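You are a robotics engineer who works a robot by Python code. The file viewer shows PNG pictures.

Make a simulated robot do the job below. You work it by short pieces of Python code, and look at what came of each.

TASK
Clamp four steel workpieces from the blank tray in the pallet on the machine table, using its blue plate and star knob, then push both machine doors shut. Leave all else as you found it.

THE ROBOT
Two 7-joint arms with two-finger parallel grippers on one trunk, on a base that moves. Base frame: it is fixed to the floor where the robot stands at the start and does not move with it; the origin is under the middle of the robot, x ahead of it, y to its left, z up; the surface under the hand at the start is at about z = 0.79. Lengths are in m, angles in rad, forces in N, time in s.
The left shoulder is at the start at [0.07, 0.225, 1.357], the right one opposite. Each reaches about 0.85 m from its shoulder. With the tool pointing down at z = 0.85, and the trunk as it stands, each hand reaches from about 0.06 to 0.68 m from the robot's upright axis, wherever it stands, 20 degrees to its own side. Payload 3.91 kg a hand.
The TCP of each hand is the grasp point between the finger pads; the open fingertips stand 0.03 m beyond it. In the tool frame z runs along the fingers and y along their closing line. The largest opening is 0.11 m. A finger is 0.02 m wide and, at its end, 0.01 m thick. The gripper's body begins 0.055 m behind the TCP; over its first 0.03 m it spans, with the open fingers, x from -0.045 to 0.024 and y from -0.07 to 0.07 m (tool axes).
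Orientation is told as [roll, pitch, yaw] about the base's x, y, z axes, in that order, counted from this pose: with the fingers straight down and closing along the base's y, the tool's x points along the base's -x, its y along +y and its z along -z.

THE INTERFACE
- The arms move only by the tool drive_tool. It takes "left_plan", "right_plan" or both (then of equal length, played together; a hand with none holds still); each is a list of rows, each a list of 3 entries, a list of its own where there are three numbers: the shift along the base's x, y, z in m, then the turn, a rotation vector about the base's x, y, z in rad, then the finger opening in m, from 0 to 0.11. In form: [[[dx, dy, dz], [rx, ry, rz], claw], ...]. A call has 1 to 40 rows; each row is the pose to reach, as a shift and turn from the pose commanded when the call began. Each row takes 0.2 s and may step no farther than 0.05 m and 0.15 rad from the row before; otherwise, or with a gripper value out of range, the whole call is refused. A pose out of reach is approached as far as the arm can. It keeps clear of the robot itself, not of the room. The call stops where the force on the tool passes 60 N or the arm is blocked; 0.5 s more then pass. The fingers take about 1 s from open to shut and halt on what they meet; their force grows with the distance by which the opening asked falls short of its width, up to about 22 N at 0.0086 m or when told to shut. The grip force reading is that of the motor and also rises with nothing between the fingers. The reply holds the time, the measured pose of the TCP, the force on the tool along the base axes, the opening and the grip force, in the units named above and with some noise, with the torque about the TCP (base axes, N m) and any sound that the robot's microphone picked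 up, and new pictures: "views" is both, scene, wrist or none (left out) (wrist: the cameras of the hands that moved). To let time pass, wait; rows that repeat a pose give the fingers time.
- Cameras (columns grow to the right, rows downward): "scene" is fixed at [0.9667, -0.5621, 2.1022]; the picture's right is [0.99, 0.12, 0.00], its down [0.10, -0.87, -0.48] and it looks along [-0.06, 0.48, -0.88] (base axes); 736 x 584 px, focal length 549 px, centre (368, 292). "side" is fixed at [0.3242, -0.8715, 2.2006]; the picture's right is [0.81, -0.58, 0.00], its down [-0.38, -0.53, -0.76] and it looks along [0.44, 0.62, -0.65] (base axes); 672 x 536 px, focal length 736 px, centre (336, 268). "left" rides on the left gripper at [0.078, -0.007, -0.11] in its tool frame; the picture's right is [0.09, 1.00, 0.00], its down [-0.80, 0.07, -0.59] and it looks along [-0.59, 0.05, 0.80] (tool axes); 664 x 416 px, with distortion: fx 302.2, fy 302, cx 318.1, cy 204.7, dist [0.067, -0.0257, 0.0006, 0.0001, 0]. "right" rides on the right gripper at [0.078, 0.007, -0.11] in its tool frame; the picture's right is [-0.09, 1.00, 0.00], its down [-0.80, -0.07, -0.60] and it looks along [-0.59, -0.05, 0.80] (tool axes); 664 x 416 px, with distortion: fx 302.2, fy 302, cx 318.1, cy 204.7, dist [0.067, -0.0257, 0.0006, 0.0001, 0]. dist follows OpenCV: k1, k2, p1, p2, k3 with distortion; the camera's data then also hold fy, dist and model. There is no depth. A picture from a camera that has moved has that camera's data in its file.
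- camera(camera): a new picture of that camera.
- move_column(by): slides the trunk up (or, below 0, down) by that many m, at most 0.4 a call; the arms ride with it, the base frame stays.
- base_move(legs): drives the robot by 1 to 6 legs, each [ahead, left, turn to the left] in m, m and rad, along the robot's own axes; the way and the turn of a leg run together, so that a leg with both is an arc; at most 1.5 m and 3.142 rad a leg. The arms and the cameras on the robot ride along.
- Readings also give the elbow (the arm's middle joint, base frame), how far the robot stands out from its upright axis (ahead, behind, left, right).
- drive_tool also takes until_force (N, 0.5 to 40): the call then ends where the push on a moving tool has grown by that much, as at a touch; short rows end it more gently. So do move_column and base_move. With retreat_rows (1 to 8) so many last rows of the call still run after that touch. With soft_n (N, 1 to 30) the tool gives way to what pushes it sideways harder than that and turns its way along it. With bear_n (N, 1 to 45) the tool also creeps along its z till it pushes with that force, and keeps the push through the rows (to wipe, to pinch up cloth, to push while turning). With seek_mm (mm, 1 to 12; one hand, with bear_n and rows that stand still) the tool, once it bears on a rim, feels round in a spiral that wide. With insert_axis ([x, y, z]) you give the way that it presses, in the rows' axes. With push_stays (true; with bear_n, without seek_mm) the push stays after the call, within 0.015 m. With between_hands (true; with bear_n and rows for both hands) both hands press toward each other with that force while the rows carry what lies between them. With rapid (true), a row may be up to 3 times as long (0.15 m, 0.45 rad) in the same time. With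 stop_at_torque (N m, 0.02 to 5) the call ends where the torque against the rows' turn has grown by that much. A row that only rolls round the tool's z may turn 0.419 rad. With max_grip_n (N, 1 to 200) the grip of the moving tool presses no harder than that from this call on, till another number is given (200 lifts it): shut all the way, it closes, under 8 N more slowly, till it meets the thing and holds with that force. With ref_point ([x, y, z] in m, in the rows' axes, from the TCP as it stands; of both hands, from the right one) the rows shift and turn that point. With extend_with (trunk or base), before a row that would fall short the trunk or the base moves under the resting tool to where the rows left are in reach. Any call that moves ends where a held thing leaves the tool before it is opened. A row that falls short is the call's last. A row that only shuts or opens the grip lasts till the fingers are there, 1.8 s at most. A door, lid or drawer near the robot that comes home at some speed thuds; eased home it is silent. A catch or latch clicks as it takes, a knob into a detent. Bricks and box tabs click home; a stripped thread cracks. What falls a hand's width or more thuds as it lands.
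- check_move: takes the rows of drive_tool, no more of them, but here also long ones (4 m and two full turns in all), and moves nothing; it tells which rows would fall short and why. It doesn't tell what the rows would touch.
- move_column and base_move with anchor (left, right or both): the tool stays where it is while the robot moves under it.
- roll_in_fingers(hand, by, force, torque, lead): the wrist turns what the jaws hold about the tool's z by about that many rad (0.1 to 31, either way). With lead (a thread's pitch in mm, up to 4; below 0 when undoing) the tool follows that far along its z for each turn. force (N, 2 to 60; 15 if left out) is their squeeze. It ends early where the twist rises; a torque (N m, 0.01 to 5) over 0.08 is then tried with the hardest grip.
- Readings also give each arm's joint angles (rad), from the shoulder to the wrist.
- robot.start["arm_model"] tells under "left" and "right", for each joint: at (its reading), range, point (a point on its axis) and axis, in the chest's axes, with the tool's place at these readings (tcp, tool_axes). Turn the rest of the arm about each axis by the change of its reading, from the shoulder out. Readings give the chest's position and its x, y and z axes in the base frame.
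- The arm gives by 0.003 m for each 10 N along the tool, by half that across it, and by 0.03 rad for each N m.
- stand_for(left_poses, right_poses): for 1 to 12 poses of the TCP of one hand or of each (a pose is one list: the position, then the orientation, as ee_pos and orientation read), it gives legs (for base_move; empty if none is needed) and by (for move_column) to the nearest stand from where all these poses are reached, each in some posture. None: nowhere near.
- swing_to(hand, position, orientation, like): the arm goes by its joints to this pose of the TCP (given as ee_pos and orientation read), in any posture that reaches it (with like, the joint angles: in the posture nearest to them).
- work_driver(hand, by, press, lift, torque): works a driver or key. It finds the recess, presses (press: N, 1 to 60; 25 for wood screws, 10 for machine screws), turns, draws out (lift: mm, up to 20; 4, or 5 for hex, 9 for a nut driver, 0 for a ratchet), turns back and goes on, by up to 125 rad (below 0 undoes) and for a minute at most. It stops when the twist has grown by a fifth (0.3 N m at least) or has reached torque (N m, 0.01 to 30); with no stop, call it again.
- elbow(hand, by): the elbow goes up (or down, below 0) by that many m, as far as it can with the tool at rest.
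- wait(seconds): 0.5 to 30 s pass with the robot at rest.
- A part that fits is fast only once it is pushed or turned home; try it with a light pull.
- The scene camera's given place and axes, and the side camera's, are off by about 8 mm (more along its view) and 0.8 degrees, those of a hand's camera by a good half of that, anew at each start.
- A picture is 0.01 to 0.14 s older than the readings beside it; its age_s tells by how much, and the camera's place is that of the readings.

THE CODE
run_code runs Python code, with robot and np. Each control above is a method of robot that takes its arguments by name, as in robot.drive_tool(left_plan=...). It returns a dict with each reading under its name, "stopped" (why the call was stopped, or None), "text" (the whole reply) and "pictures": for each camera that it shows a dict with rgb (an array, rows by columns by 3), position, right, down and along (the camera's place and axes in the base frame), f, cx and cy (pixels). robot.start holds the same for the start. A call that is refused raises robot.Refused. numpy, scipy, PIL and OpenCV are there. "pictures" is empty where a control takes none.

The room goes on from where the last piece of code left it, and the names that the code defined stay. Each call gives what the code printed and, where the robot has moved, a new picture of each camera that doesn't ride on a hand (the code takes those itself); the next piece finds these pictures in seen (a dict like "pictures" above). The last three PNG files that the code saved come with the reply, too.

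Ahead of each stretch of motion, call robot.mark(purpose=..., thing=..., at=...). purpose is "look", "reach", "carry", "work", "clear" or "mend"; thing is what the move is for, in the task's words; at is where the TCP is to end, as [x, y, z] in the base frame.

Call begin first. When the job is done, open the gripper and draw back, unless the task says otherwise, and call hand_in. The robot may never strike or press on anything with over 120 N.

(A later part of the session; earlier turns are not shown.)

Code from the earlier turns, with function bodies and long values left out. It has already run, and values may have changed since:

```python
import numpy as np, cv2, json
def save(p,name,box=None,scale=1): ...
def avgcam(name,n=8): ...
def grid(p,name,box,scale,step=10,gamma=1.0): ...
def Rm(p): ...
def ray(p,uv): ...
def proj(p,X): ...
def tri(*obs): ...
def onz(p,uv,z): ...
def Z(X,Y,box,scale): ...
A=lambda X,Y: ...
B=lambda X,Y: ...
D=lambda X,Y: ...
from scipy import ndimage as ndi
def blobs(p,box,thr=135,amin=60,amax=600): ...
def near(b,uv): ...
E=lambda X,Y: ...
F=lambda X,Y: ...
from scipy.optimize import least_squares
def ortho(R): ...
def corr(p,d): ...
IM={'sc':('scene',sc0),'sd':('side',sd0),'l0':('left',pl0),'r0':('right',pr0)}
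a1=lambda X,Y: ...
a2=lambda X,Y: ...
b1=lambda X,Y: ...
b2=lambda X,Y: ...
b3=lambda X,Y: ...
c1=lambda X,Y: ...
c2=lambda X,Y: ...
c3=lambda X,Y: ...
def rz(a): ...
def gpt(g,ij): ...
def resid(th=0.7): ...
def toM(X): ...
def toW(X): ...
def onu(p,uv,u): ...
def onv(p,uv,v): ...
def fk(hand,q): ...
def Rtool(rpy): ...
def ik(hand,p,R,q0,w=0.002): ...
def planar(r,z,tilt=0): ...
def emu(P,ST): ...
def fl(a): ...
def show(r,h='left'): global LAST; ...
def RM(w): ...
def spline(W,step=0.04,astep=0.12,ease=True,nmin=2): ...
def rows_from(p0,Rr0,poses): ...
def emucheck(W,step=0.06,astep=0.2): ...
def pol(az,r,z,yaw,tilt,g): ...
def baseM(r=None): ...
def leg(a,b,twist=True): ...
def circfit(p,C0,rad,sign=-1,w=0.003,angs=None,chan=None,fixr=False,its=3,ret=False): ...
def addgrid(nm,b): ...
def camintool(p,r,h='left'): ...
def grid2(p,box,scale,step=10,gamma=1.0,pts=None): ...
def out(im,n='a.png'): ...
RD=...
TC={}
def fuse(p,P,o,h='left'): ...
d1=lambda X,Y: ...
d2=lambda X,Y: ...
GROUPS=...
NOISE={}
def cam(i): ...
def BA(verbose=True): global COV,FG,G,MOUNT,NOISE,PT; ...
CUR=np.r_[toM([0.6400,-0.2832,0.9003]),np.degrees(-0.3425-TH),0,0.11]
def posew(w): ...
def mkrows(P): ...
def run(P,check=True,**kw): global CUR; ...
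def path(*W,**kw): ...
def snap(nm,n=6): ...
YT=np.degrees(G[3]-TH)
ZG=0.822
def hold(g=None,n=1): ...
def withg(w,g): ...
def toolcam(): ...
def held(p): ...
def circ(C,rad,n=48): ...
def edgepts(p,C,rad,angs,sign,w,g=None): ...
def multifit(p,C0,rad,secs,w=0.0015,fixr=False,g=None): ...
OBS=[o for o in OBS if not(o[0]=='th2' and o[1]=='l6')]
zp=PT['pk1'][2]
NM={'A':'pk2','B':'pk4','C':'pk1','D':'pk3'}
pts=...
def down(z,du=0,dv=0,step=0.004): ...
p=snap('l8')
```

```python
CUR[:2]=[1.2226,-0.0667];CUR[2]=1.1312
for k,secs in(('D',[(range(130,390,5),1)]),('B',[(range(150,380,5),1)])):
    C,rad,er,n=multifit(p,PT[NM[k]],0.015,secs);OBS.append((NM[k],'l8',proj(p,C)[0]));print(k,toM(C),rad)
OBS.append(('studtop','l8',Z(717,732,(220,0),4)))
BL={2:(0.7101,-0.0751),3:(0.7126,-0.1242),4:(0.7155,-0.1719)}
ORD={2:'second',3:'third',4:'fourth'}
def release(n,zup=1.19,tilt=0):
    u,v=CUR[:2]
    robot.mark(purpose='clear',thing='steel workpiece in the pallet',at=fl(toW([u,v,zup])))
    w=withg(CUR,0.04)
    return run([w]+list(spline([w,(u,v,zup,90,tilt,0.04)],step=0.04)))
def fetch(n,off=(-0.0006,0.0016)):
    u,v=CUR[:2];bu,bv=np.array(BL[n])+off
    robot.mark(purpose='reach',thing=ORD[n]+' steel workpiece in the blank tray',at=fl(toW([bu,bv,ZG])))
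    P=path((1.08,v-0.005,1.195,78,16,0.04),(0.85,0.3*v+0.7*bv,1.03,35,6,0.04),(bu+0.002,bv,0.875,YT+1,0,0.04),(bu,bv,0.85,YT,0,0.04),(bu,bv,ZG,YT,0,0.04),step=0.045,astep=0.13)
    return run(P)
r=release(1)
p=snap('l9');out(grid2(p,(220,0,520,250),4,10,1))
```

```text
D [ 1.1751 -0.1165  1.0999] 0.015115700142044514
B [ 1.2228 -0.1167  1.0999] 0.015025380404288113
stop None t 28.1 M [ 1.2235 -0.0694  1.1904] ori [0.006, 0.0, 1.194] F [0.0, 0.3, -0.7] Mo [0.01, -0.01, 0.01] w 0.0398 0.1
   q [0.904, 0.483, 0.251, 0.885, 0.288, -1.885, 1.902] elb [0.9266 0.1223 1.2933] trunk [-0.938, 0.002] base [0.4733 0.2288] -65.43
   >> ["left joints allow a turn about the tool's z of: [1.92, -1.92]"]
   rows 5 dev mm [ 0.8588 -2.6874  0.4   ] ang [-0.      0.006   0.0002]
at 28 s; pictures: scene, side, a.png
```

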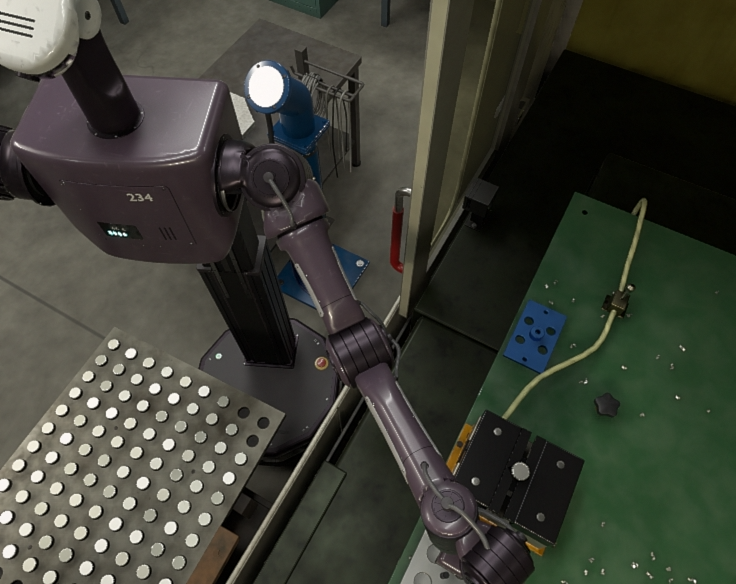

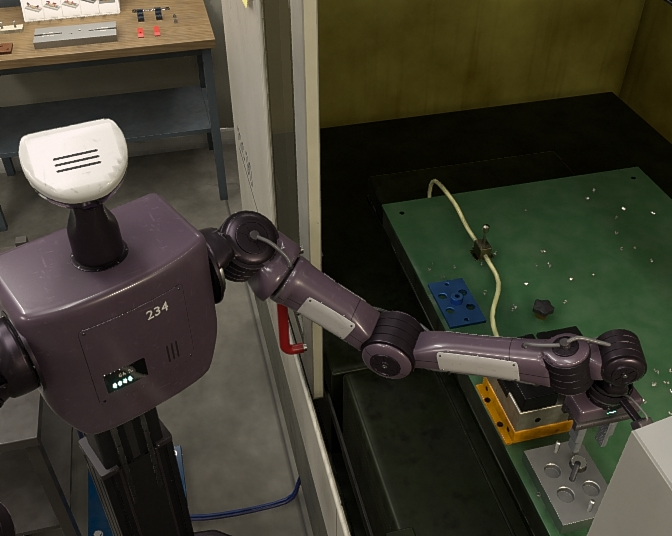

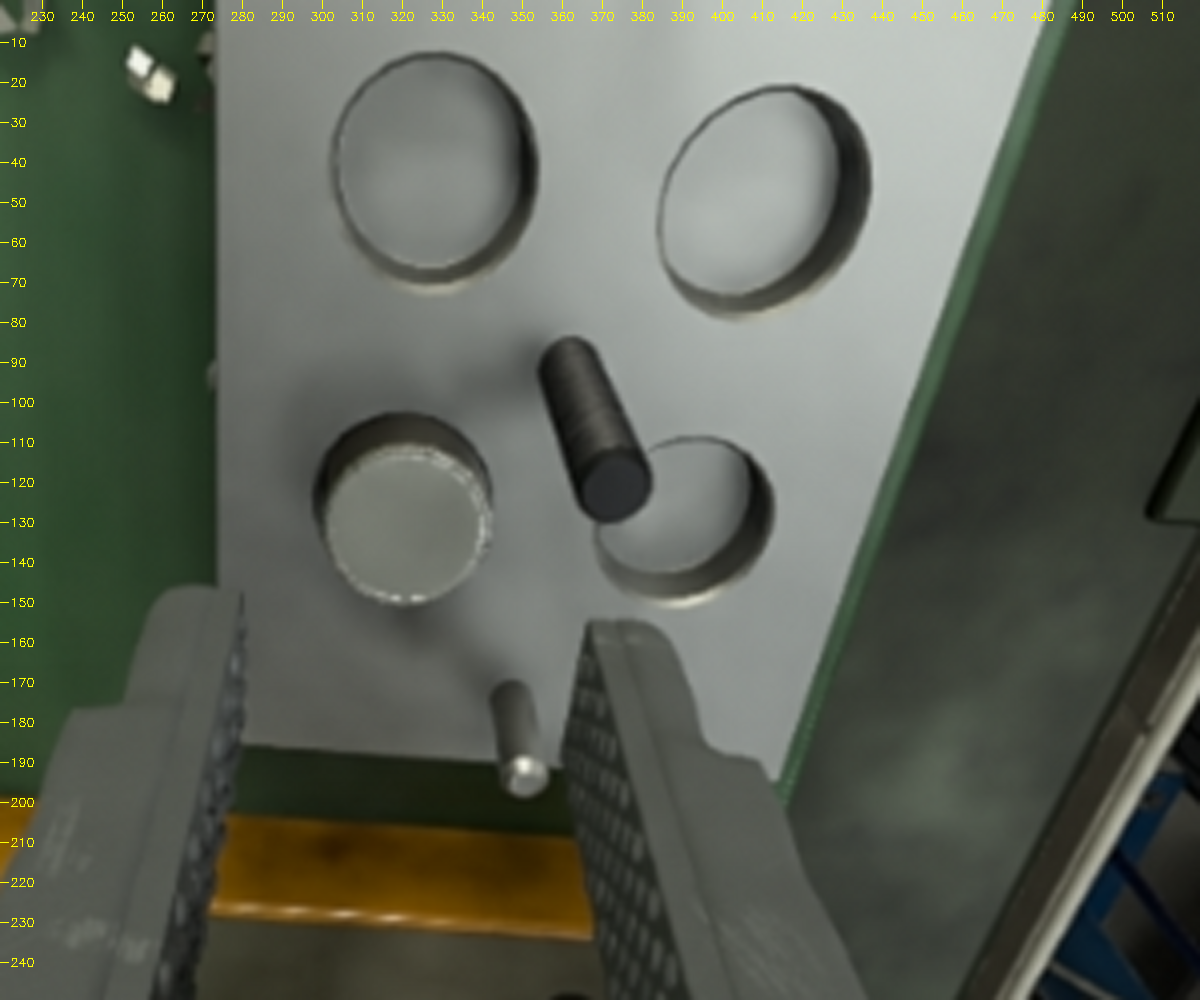

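```python
for k,secs in(('C',[(range(150,280,5),1),(range(80,120,2),-1)]),('D',[(range(130,390,5),1)]),('B',[(range(150,380,5),1)])):
    C,rad,er,n=multifit(p,PT[NM[k]],0.015,secs);OBS.append((NM[k],'l9',proj(p,C)[0]));print(k,toM(C),rad)
OBS+=[('studtop','l9',Z(612,488,(220,0),4)),('pin1top','l9',Z(525,779,(220,0),4)),('pal_c1','l9',Z(777,782,(220,0),4))]
CUR[:3]+=[0.0007,-0.0017,0];ZG=0.8225
r=fetch(2,off=(0,0))
p=snap('l10')
C,rad,er,n=circfit(p,toW([*BL[2],G[2]]),0.0133,sign=0,w=0.002);print(toM(C),rad,er,'rel',toM(C-LAST['left_ee_pos']))
out(grid2(p,(170,0,470,250),3,10,1))
```

```text
C [ 1.1762 -0.0674  1.0999] 0.01527086732701676
D [ 1.1758 -0.115   1.0999] 0.015065367025849857
B [ 1.2233 -0.1153  1.0999] 0.014940953952680828
stop None t 32.7 M [ 0.7097 -0.0755  0.8239] ori [-0.001, 0.003, -0.335] F [0.4, 0.8, -0.7] Mo [-0.01, 0.04, -0.02] w 0.0398 0.0
   q [-0.089, 0.007, -0.401, 1.347, 0.089, -1.26, 1.497] elb [0.6959 0.2649 1.1404] trunk [-0.938, 0.002] base [0.4733 0.2288] -65.43
   >> ["left joints allow a turn about the tool's z of: [6.283, -0.873]"]
   rows 18 dev mm [-0.355  -0.4294  1.4   ] ang [-0.0011  0.003  -0.0002]
[ 0.7113 -0.0751  0.8004] 0.013498215397726282 0.00012052198118526515 rel [ 0.0016  0.0004 -0.0235]
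at 33 s; pictures: scene, side, a.png
```

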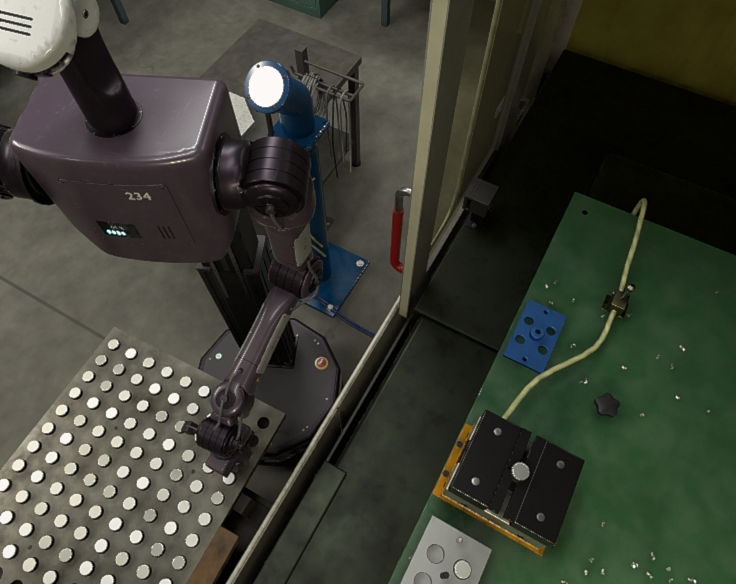

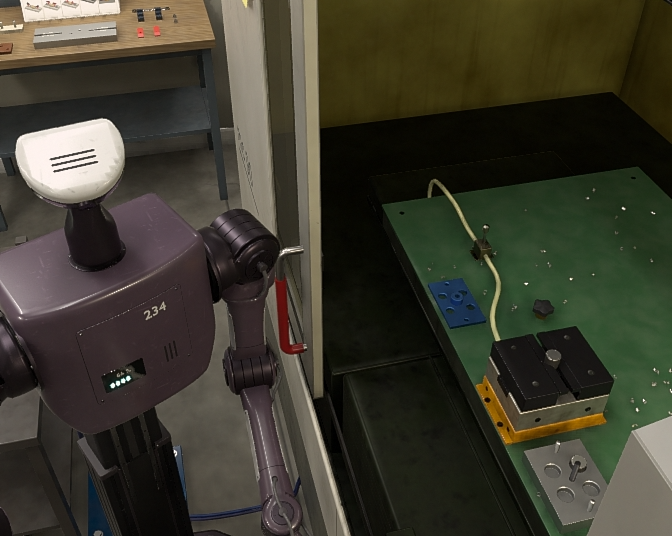

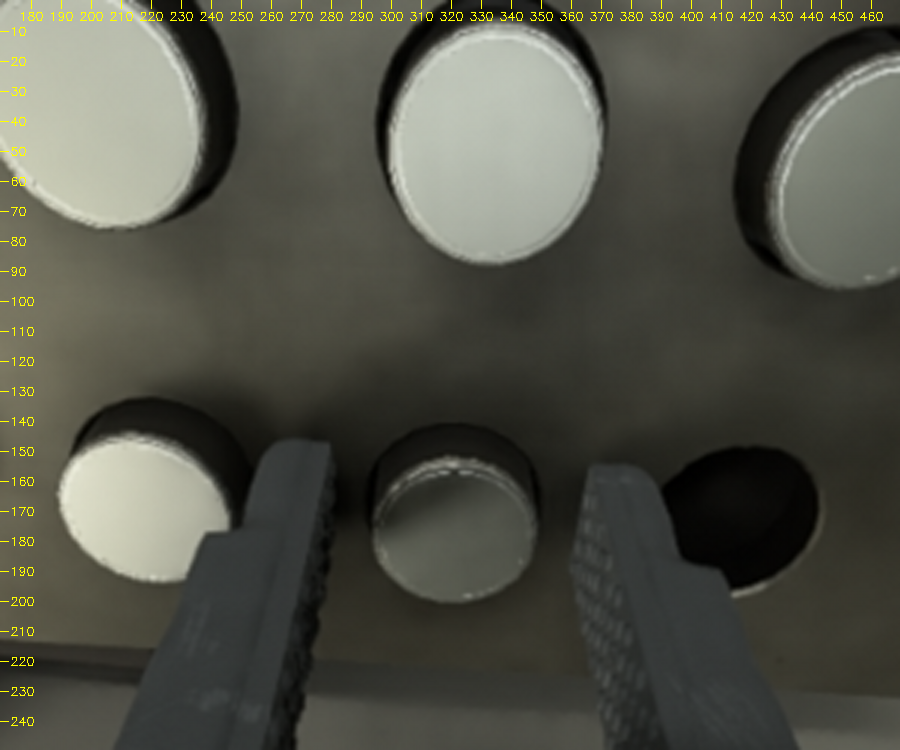

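```python
PK={'A':np.array([1.2232,-0.0677]),'B':np.array([1.2230,-0.1157]),'C':np.array([1.1756,-0.0675]),'D':np.array([1.1753,-0.1154])}
def tcpnow(i): return toM(IM[i][1]['position']-Rtool(RD[i][1])@TC['left']['position'])
def carry(n,k,dx,zh=1.215):
    r=run(hold(0))
    assert 0.024<r['left_width']<0.028
    u,v=CUR[:2];pu,pv=PK[k]-[0,dx]
    robot.mark(purpose='carry',thing=ORD[n]+' steel workpiece to the pallet',at=fl(toW([pu,pv,1.133])))
    P=path((u,v,0.845,YT,0,0),(u+0.002,v,0.87,YT+1,0,0),(0.85,0.7*v+0.3*pv,1.04,35,6,0),(1.07,pv-0.005,zh-0.01,78,14,0),(pu-0.025,pv,zh,89,2,0),(pu,pv,zh-0.028,90,0,0),(pu,pv,1.153,90,0,0),step=0.045,astep=0.13)
    return run(P)
def heldfit(p):
    q=held(p)
    C,rad,er,n=circfit(q,[0,0,-0.0215],0.0135,sign=0,w=0.002,angs=list(range(-60,61,5))+list(range(120,241,5)))
    Cb,rb,eb,n=circfit(q,[0,0,-0.0455],0.013,sign=1,w=0.002,angs=list(range(130,231,5)),fixr=True)
    print('held top',toM(C),rad,er,'bot',toM(Cb),eb);return toM(C)
dx=toM(C)[0]-tcpnow('l10')[0];print(dx)
r=carry(2,'B',dx)
p=snap('l11');h=heldfit(p)
pts=[]
for k,secs in(('D',[(range(150,290,5),1),(range(80,120,2),-1)]),('B',[(range(200,341,4),1)])):
    C,rad,er,n=multifit(p,toW([*PK[k],1.1]),0.0151,secs,fixr=True);print(k,toM(C),rad,er,n);pts+=list(proj(p,circ(C,rad)))
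print('tcp',tcpnow('l11'))
out(grid2(p,(220,0,520,250),4,10,1,pts))
```

```text
0.0013484486734336443
stop None t 33.4 M [ 0.7098 -0.0754  0.8244] ori [0.001, 0.003, -0.335] F [-0.7, 0.7, 0.1] Mo [-0.01, -0.01, -0.03] w 0.0259 22.1
   q [-0.089, 0.007, -0.403, 1.349, 0.089, -1.262, 1.497] elb [0.6959 0.2649 1.1404] trunk [-0.938, 0.002] base [0.4733 0.2288] -65.43
   >> ["left joints allow a turn about the tool's z of: [6.283, -0.873]"]
   rows 1 dev mm [-0.2988 -0.2996  1.9   ] ang [ 0.0009  0.003  -0.0002]
stop None t 38.6 M [ 1.223  -0.1163  1.1534] ori [-0.001, 0.002, 1.194] F [-0.3, 0.5, -1.6] Mo [0.01, 0.0, 0.01] w 0.0261 22.5
   q [1.038, 0.433, 0.204, 0.599, 0.29, -1.693, 1.946] elb [0.925  0.0942 1.3215] trunk [-0.938, 0.002] base [0.4733 0.2288] -65.43
   >> ["left joints allow a turn about the tool's z of: [5.76, -1.396]"]
   rows 19 dev mm [0.0152 0.7    0.4   ] ang [-0.002  -0.001   0.0002]
held top [ 0.0002 -0.0001 -0.0215] 0.01333250071445219 0.00018035149389126603 bot [-0.0024  0.0015 -0.0455] 0.0002994307771449758
D [ 1.1767 -0.1167  1.1   ] 0.0151 6.432463758304207e-05 48
B [ 1.224  -0.1166  1.1   ] 0.0151 0.00013034476231965544 36
tcp [ 1.223  -0.1166  1.1526]
at 39 s; pictures: scene, side, a.png
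```

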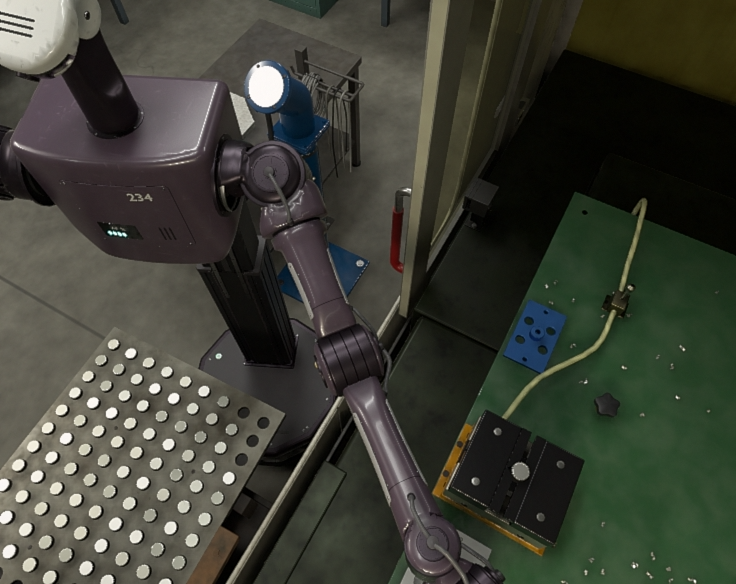

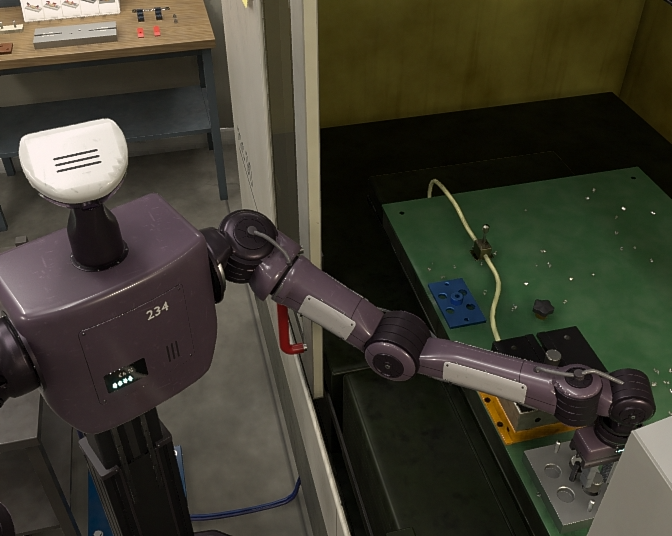

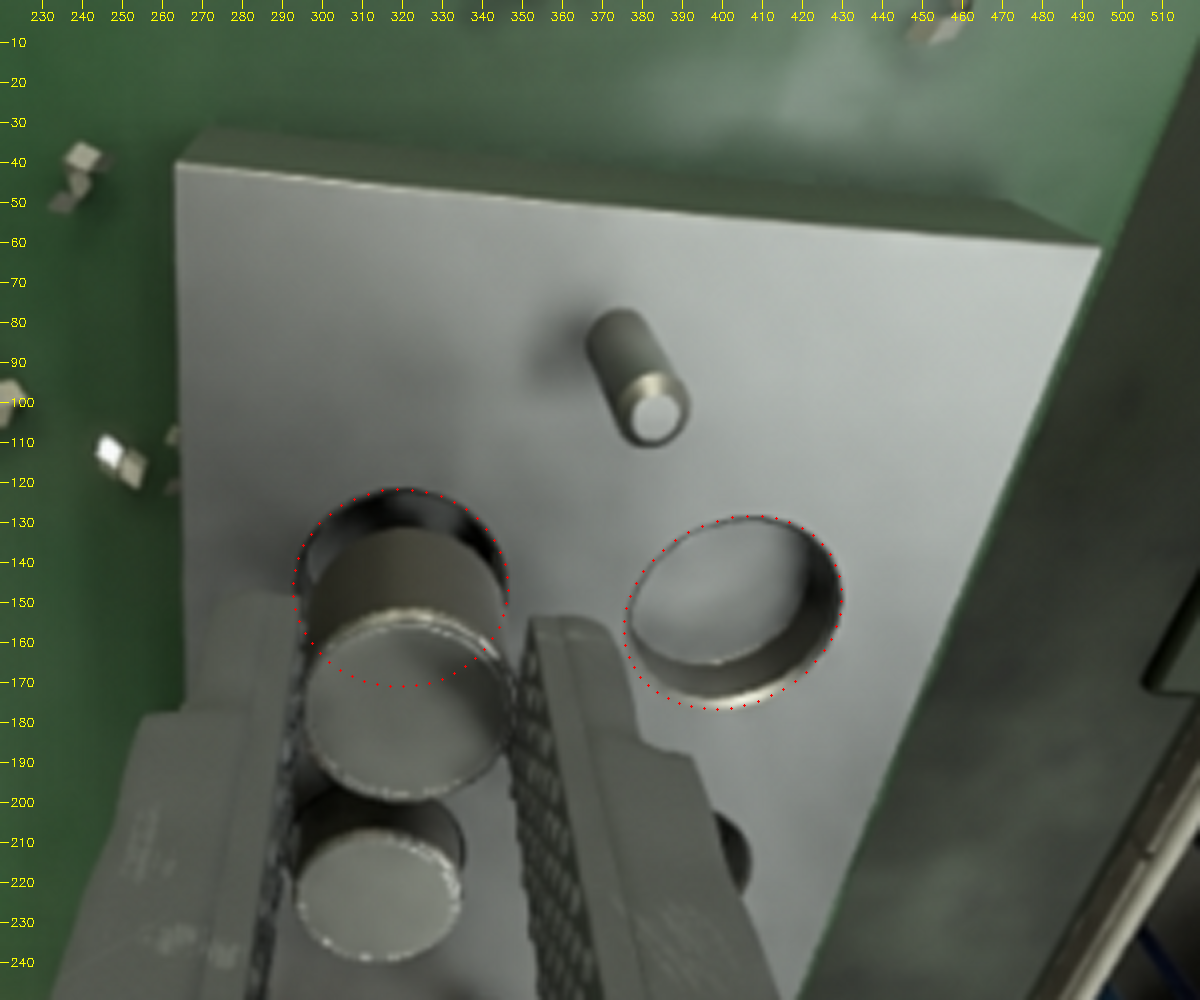

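```python
C,rad,er,n=multifit(p,toW([*PK['D'],1.1]),0.0151,[(range(150,290,5),1),(range(80,120,2),-1)]);OBS.append(('pk3','l11',proj(p,C)[0]))
OBS+=[('pin2top','l11',Z(656,418,(220,0),4)),('pin2top','sd',B(660,566))]
def setdown(du,dv):
    xy=CUR[:2]+[du,dv]
    r=run(down(1.129,du,dv),until_force=4)
    CUR[:2]=0.5*(xy+CUR[:2]);return r
r=setdown(0.0009,-0.0002)
p=snap('l12');heldfit(p);out(grid2(p,(220,0,520,250),4,10,1))
```

```text
stop stopped in row 4 (left hand): the force on the tool changed by as much as was asked; the commanded pose now lies on the row's line, as far along as the tool got t 39.9 M [ 1.2225 -0.117   1.1454] ori [-0.003, 0.002, 1.194] F [0.3, 0.4, -1.8] Mo [-0.01, -0.02, 0.02] w 0.0261 22.4
   q [1.049, 0.433, 0.209, 0.562, 0.286, -1.662, 1.948] elb [0.9248 0.0919 1.324 ] trunk [-0.938, 0.002] base [0.4733 0.2288] -65.43
   >> ["left joints allow a turn about the tool's z of: [5.76, -1.396]", "stopped in row 4 (left hand): the force on the tool changed by as much as was asked; the commanded pose now lies on the row's line, as far along as the tool got"]
held top [ 0.0001 -0.0002 -0.0215] 0.013338304238294605 0.0001959588972351477 bot [-0.0012  0.0004 -0.0455] 0.0001862282553655812
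at 40 s; pictures: scene, side, a.png
```

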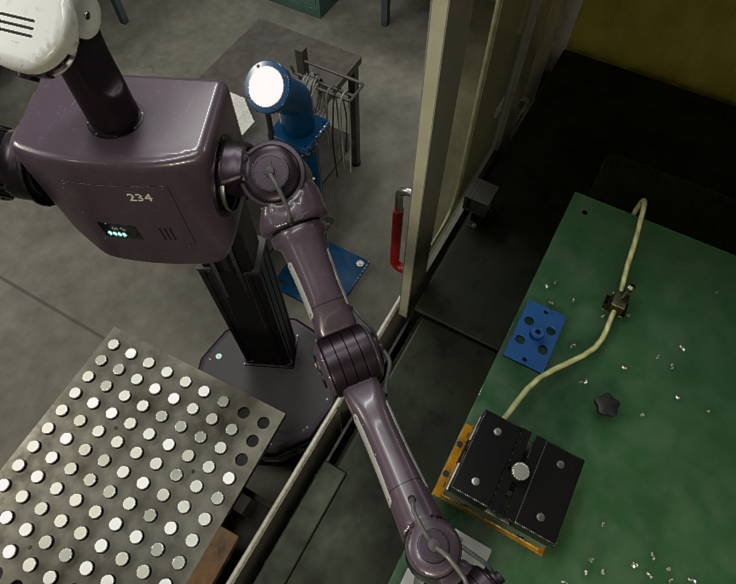

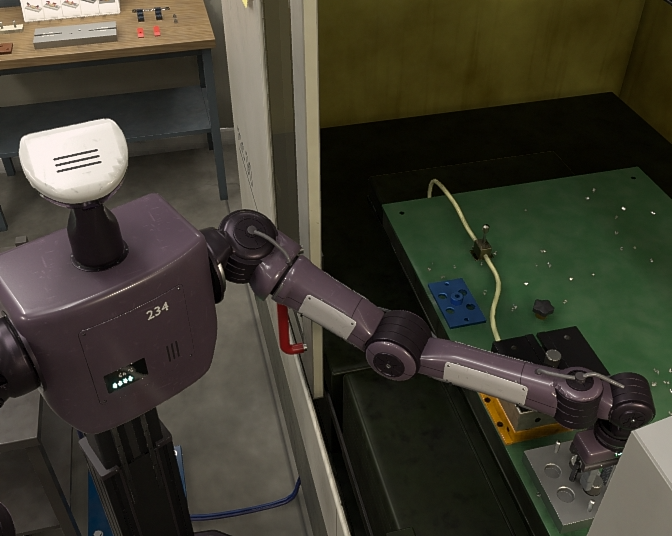

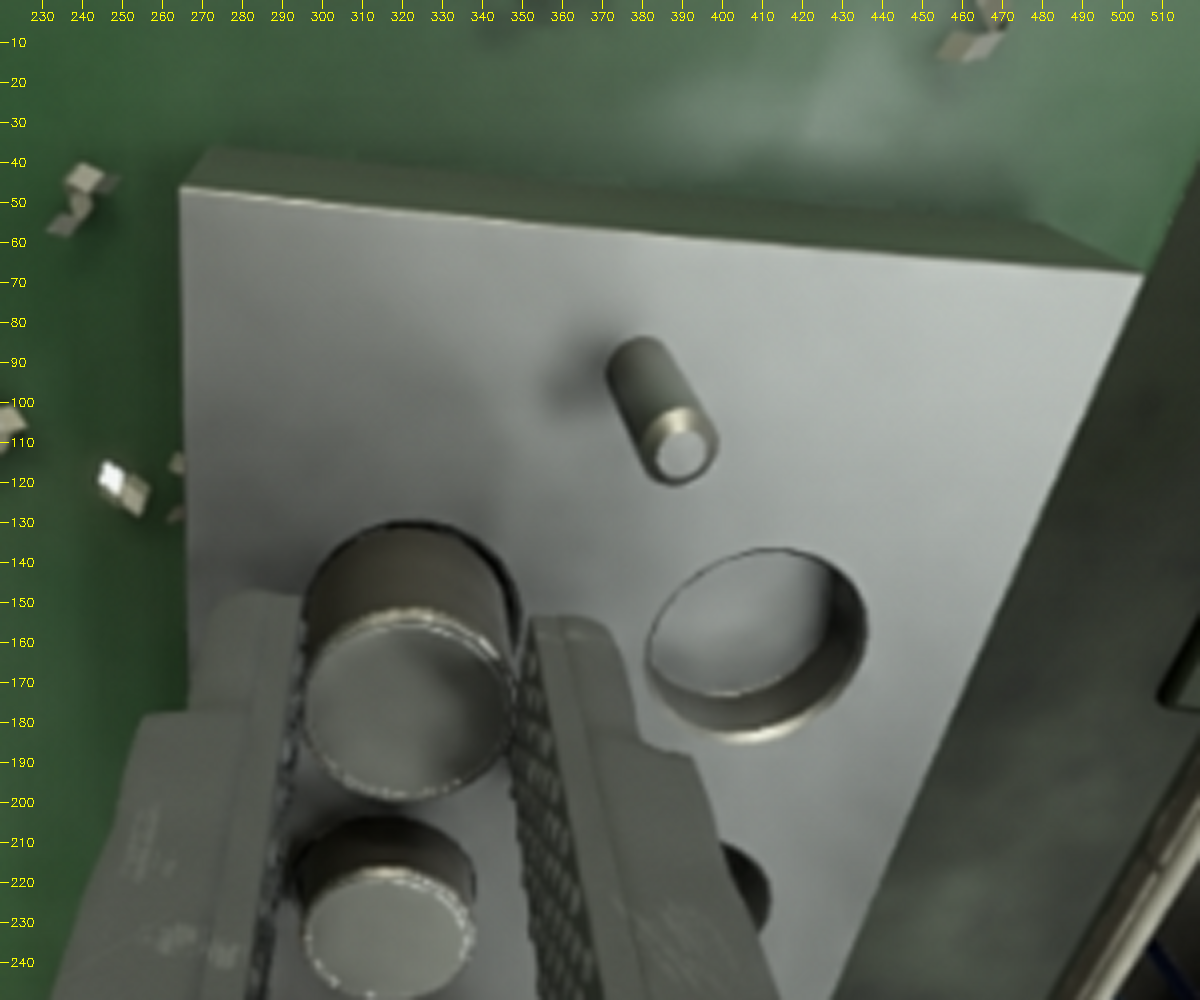

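```python
pts=[]
for k,secs in(('D',[(range(150,290,5),1),(range(80,120,2),-1)]),('B',[(range(170,321,4),1)])):
    C,rad,er,n=multifit(p,toW([*PK[k],1.1]),0.0151,secs,fixr=True);print(k,toM(C),rad,er,n);pts+=list(proj(p,circ(C,rad)))
print('tcp',tcpnow('l12'),CUR)
out(np.hstack([grid2(p,(285,120,365,210),10,10,0.6,pts),grid2(cam('l8'),(285,120,365,210),10,10,0.6)]))
```

```text
D [ 1.1752 -0.1164  1.1   ] 0.0151 6.560061844780238e-05 47
B [ 1.2227 -0.1163  1.1   ] 0.0151 6.508393533993535e-05 38
tcp [ 1.2232 -0.1175  1.1452] [ 1.2232 -0.1171  1.1454 90.      0.      0.    ]
at 40 s; pictures: a.png
```

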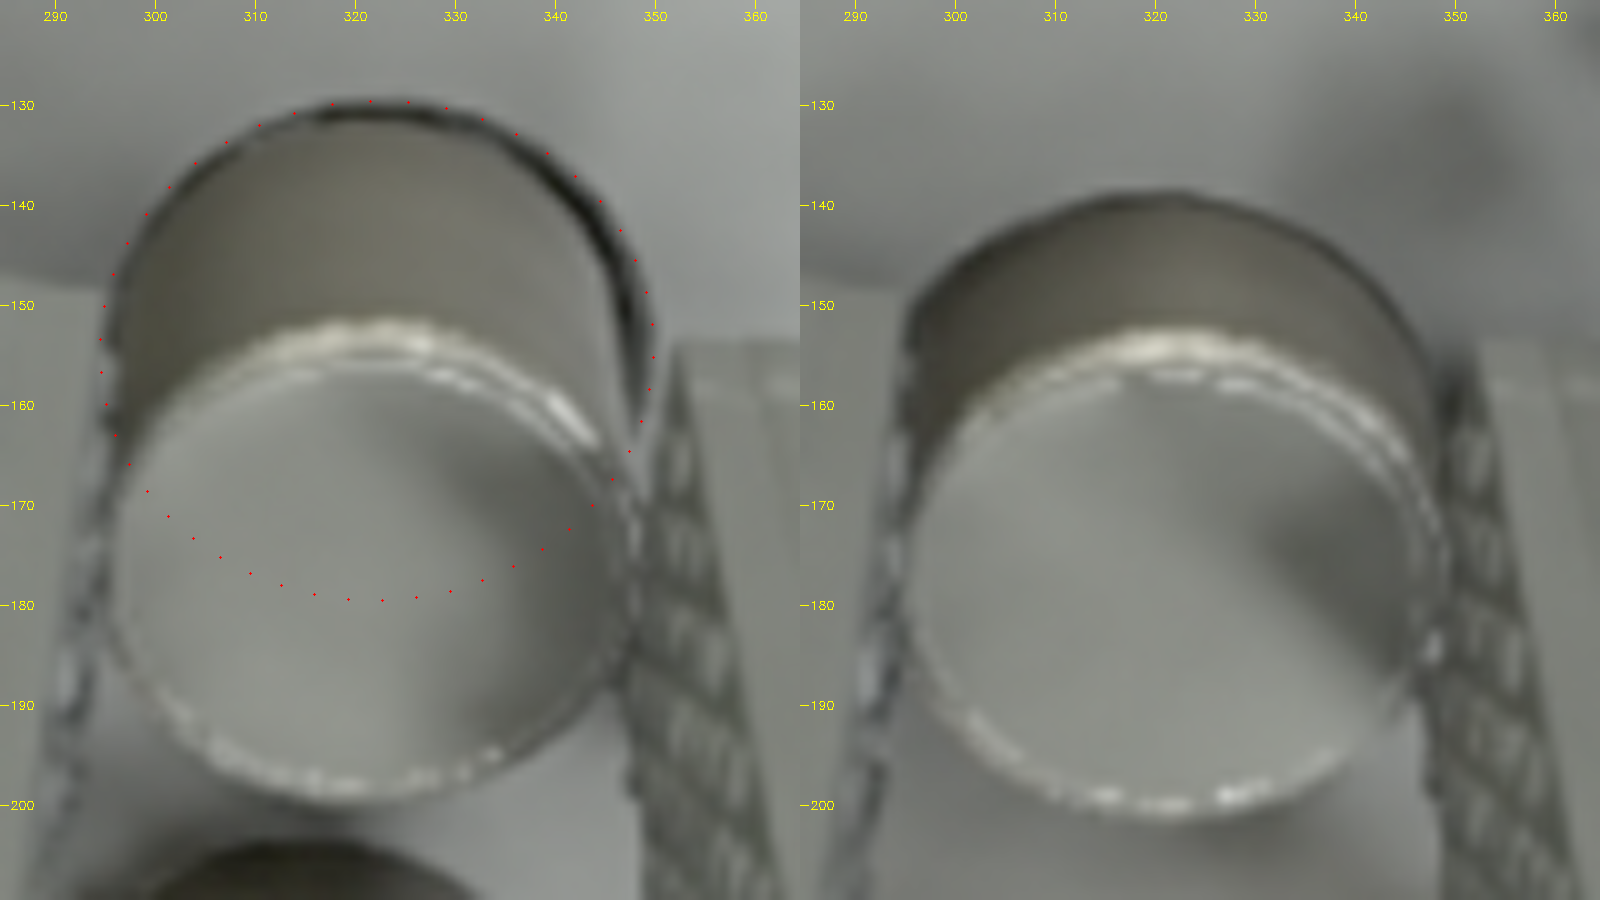

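```python
def setdown(du,dv,z=1.1305,f=8):
    xy=CUR[:2]+[du,dv]
    r=run(down(z,du,dv,step=0.003),until_force=f)
    CUR[:2]=0.5*(xy+CUR[:2]);return r
r=setdown(-0.0006,0.0008)
p=snap('l13');heldfit(p);out(grid2(p,(220,50,520,250),4,10,1))
```

```text
stop None t 41.3 M [ 1.2232 -0.1148  1.1341] ori [-0.004, 0.002, 1.197] F [1.9, -0.1, 2.8] Mo [0.02, 0.03, 0.03] w 0.0261 22.2
   q [1.045, 0.429, 0.222, 0.536, 0.284, -1.627, 1.948] elb [0.922  0.0929 1.3236] trunk [-0.938, 0.002] base [0.4733 0.2288] -65.43
   >> ["left joints allow a turn about the tool's z of: [5.76, -1.396]"]
   rows 5 dev mm [0.6378 1.561  3.6   ] ang [-0.002  -0.004   0.0032]
held top [-0.0002 -0.0001 -0.0215] 0.01306984824593893 0.00019951989810500746 bot [-0.0021  0.0027 -0.0455] 0.00038386863310015985
at 42 s; pictures: scene, side, a.png
```

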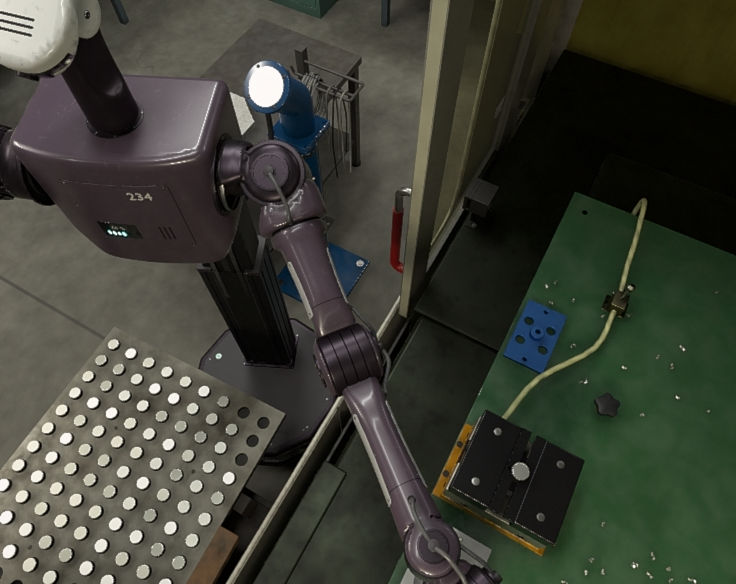

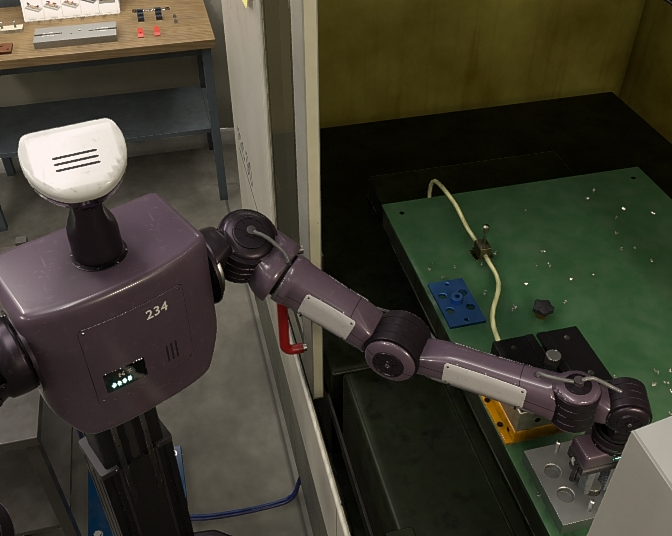

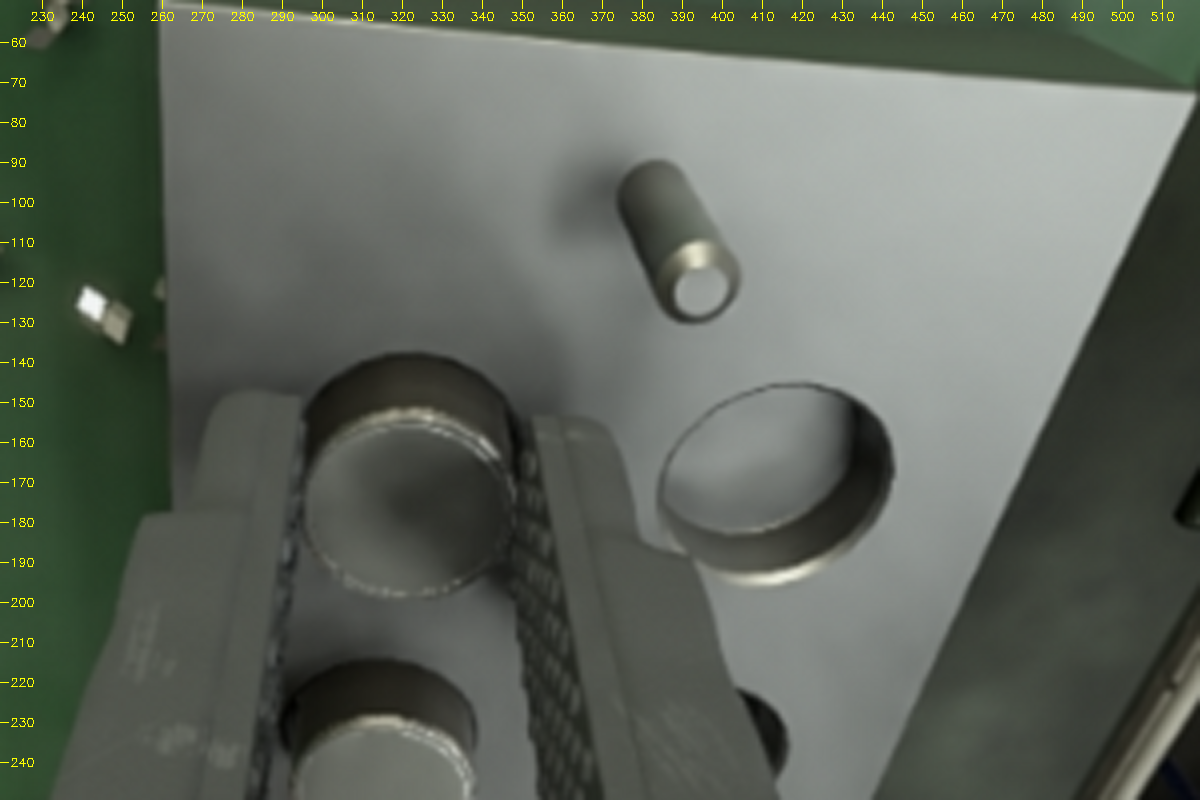

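```python
OBS+=[('pin2top','l12',Z(680,454,(220,0),4)),('pin2top','l13',Z(701,292,(220,50),4))]
for i in('l12','l13'):
    pp=cam(i);C,rad,er,n=multifit(pp,toW([*PK['D'],1.1]),0.0151,[(range(150,290,5),1),(range(80,120,2),-1)]);OBS.append(('pk3',i,proj(pp,C)[0]))
r=release(2)
p=snap('l14');a=grid2(p,(220,0,520,250),3,10,1)
d=tcpnow('l14')-CUR[:3];print('sync',d);CUR[:3]+=0.8*d
r=fetch(3,off=(0.0005,0.0003))
p=snap('l15')
C,rad,er,n=circfit(p,toW([*BL[3],G[2]]),0.0133,sign=0,w=0.002);print(toM(C),rad,er,'rel',toM(C)-tcpnow('l15'))
out(np.hstack([a,grid2(p,(170,0,470,250),3,10,1)]))
```

```text
stop None t 44.9 M [ 1.2221 -0.1159  1.1907] ori [0.0, -0.003, 1.193] F [-0.3, -0.4, 0.1] Mo [-0.03, 0.02, 0.02] w 0.0403 0.1
   q [1.082, 0.449, 0.161, 0.63, 0.314, -1.77, 1.93] elb [0.9284 0.0911 1.3335] trunk [-0.938, 0.002] base [0.4733 0.2288] -65.43
   >> ["left joints allow a turn about the tool's z of: [5.934, -1.396]"]
   rows 5 dev mm [-0.536   0.4509  0.7   ] ang [ 0.003  -0.     -0.0008]
sync [-0.0001 -0.0002  0.0008]
stop None t 49.6 M [ 0.7155 -0.1223  0.8206] ori [0.001, 0.003, -0.335] F [-0.3, 0.3, -0.3] Mo [0.01, -0.02, 0.01] w 0.0403 0.0
   q [0.061, -0.073, -0.375, 1.162, 0.133, -1.243, 1.435] elb [0.6934 0.2151 1.1439] trunk [-0.938, 0.002] base [0.4733 0.2288] -65.43
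   >> ["left joints allow a turn about the tool's z of: [6.283, -0.524]"]
   rows 18 dev mm [ 2.3671  1.5921 -1.9   ] ang [ 0.0009  0.003  -0.0002]
[ 0.7138 -0.1238  0.8004] 0.013553416202387595 0.00012805226082225445 rel [-0.002  -0.0016 -0.0209]
at 50 s; pictures: scene, side, a.png
```

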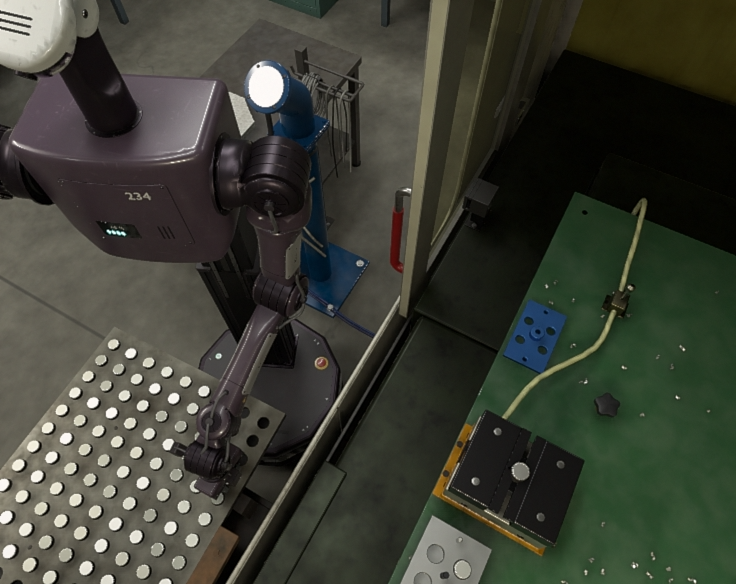

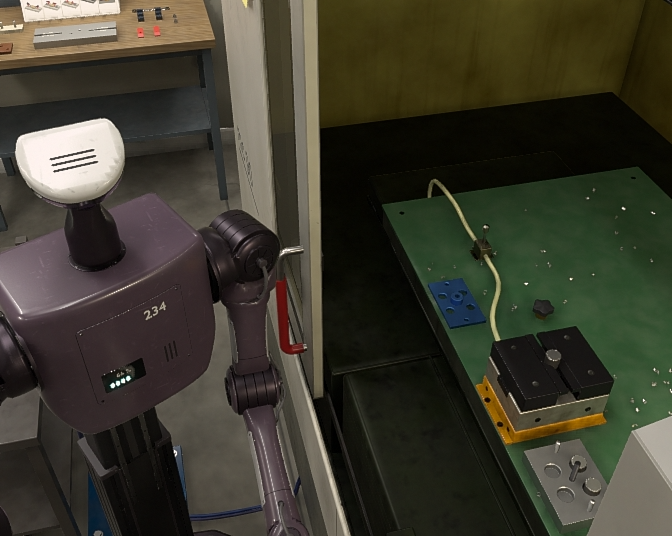

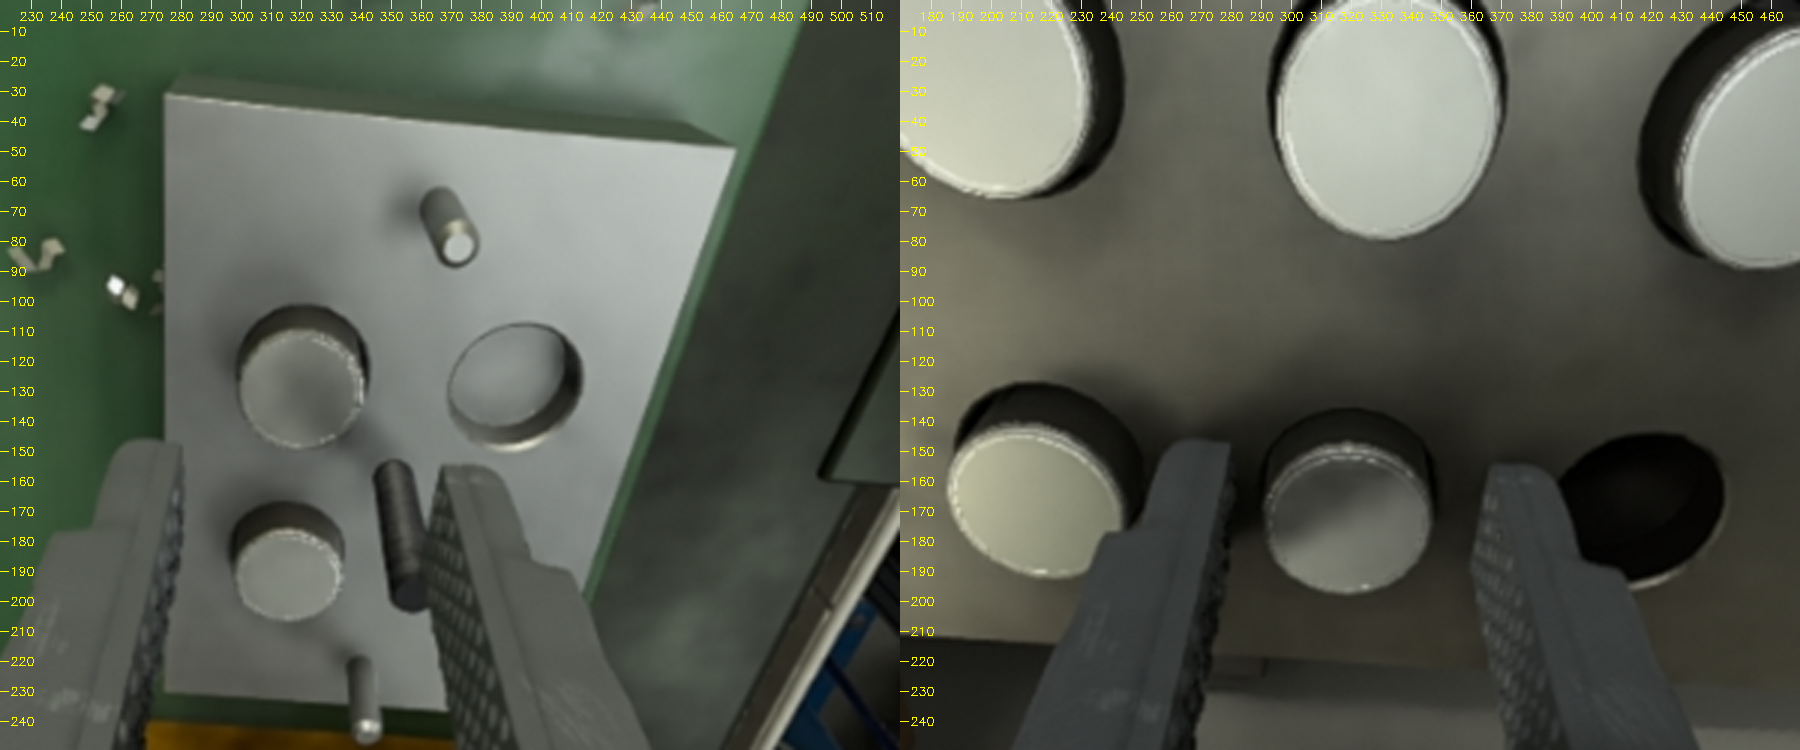

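```python
OBS+=[('pin2top','l14',Z(459,248,(220,0),3)),('pin1top','l14',Z(367,732,(220,0),3)),('studtop','l14',Z(412,596,(220,0),3))]
pp=cam('l14');C,rad,er,n=multifit(pp,toW([*PK['D'],1.1]),0.0151,[(range(150,290,5),1),(range(80,120,2),-1)]);OBS.append(('pk3','l14',proj(pp,C)[0]))
def carry(n,k,dx,zh=1.215,shift=(0,0,0)):
    w=CUR.copy();w[:3]+=shift;w[5]=0.034
    r=run([w,withg(w,0)])
    assert 0.024<r['left_width']<0.028
    u,v=CUR[:2];pu,pv=PK[k]-[0,dx]
    robot.mark(purpose='carry',thing=ORD[n]+' steel workpiece to the pallet',at=fl(toW([pu,pv,1.133])))
    P=path((u,v,0.845,YT,0,0),(u+0.002,v,0.87,YT+1,0,0),(0.85,0.7*v+0.3*pv,1.04,35,6,0),(1.06,pv-0.005,zh-0.005,78,14,0),(pu-0.022,pv,zh,89,3,0),(pu,pv,zh-0.02,90,0,0),(pu,pv,1.151,90,0,0),step=0.045,astep=0.13)
    return run(P)
r=carry(3,'C',0,zh=1.188,shift=(-0.0017,-0.0013,0.0008))
p=snap('l16');h=heldfit(p)
pts=[]
for k,secs in(('D',[(range(150,380,5),1)]),('C',[(range(200,341,4),1)])):
    C,rad,er,n=multifit(p,toW([*PK[k],1.1]),0.0151,secs,fixr=True,w=0.003);print(k,toM(C),rad,er,n);pts+=list(proj(p,circ(C,rad)))
print('tcp',tcpnow('l16'))
out(grid2(p,(170,0,470,250),4,10,1,pts))
```

```text
stop None t 50.2 M [ 0.7138 -0.123   0.8217] ori [0.003, 0.001, -0.335] F [0.8, 0.0, -0.5] Mo [0.0, 0.01, -0.01] w 0.0258 22.0
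   q [0.063, -0.075, -0.38, 1.164, 0.138, -1.248, 1.436] elb [0.6937 0.2133 1.1462] trunk [-0.938, 0.002] base [0.4733 0.2288] -65.43
   >> ["left joints allow a turn about the tool's z of: [6.283, -0.524]"]
   rows 2 dev mm [ 2.3935  2.2295 -1.6   ] ang [ 0.003   0.0011 -0.0002]
stop None t 55.0 M [ 1.1774 -0.0666  1.1503] ori [-0.003, 0.004, 1.191] F [-0.7, -0.8, -0.6] Mo [-0.02, -0.03, 0.03] w 0.0258 21.5
   q [0.693, 0.408, 0.255, 1.115, 0.421, -1.915, 1.85] elb [0.8992 0.1387 1.2472] trunk [-0.938, 0.002] base [0.4733 0.2288] -65.43
   >> ["left joints allow a turn about the tool's z of: [1.745, -1.92]"]
   rows 18 dev mm [ 1.8157  0.8556 -0.7   ] ang [-0.004  -0.003  -0.0028]
held top [-0.0009 -0.     -0.0215] 0.01312610983547781 0.00015159477021978607 bot [-0.002  -0.0012 -0.0455] 0.000304846661505348
D [ 1.1753 -0.1159  1.1   ] 0.0151 4.431251371100203e-05 46
C [ 1.1755 -0.0681  1.1   ] 0.0151 0.0001453093350791048 36
tcp [ 1.1773 -0.0682  1.1499]
at 55 s; pictures: scene, side, a.png
```

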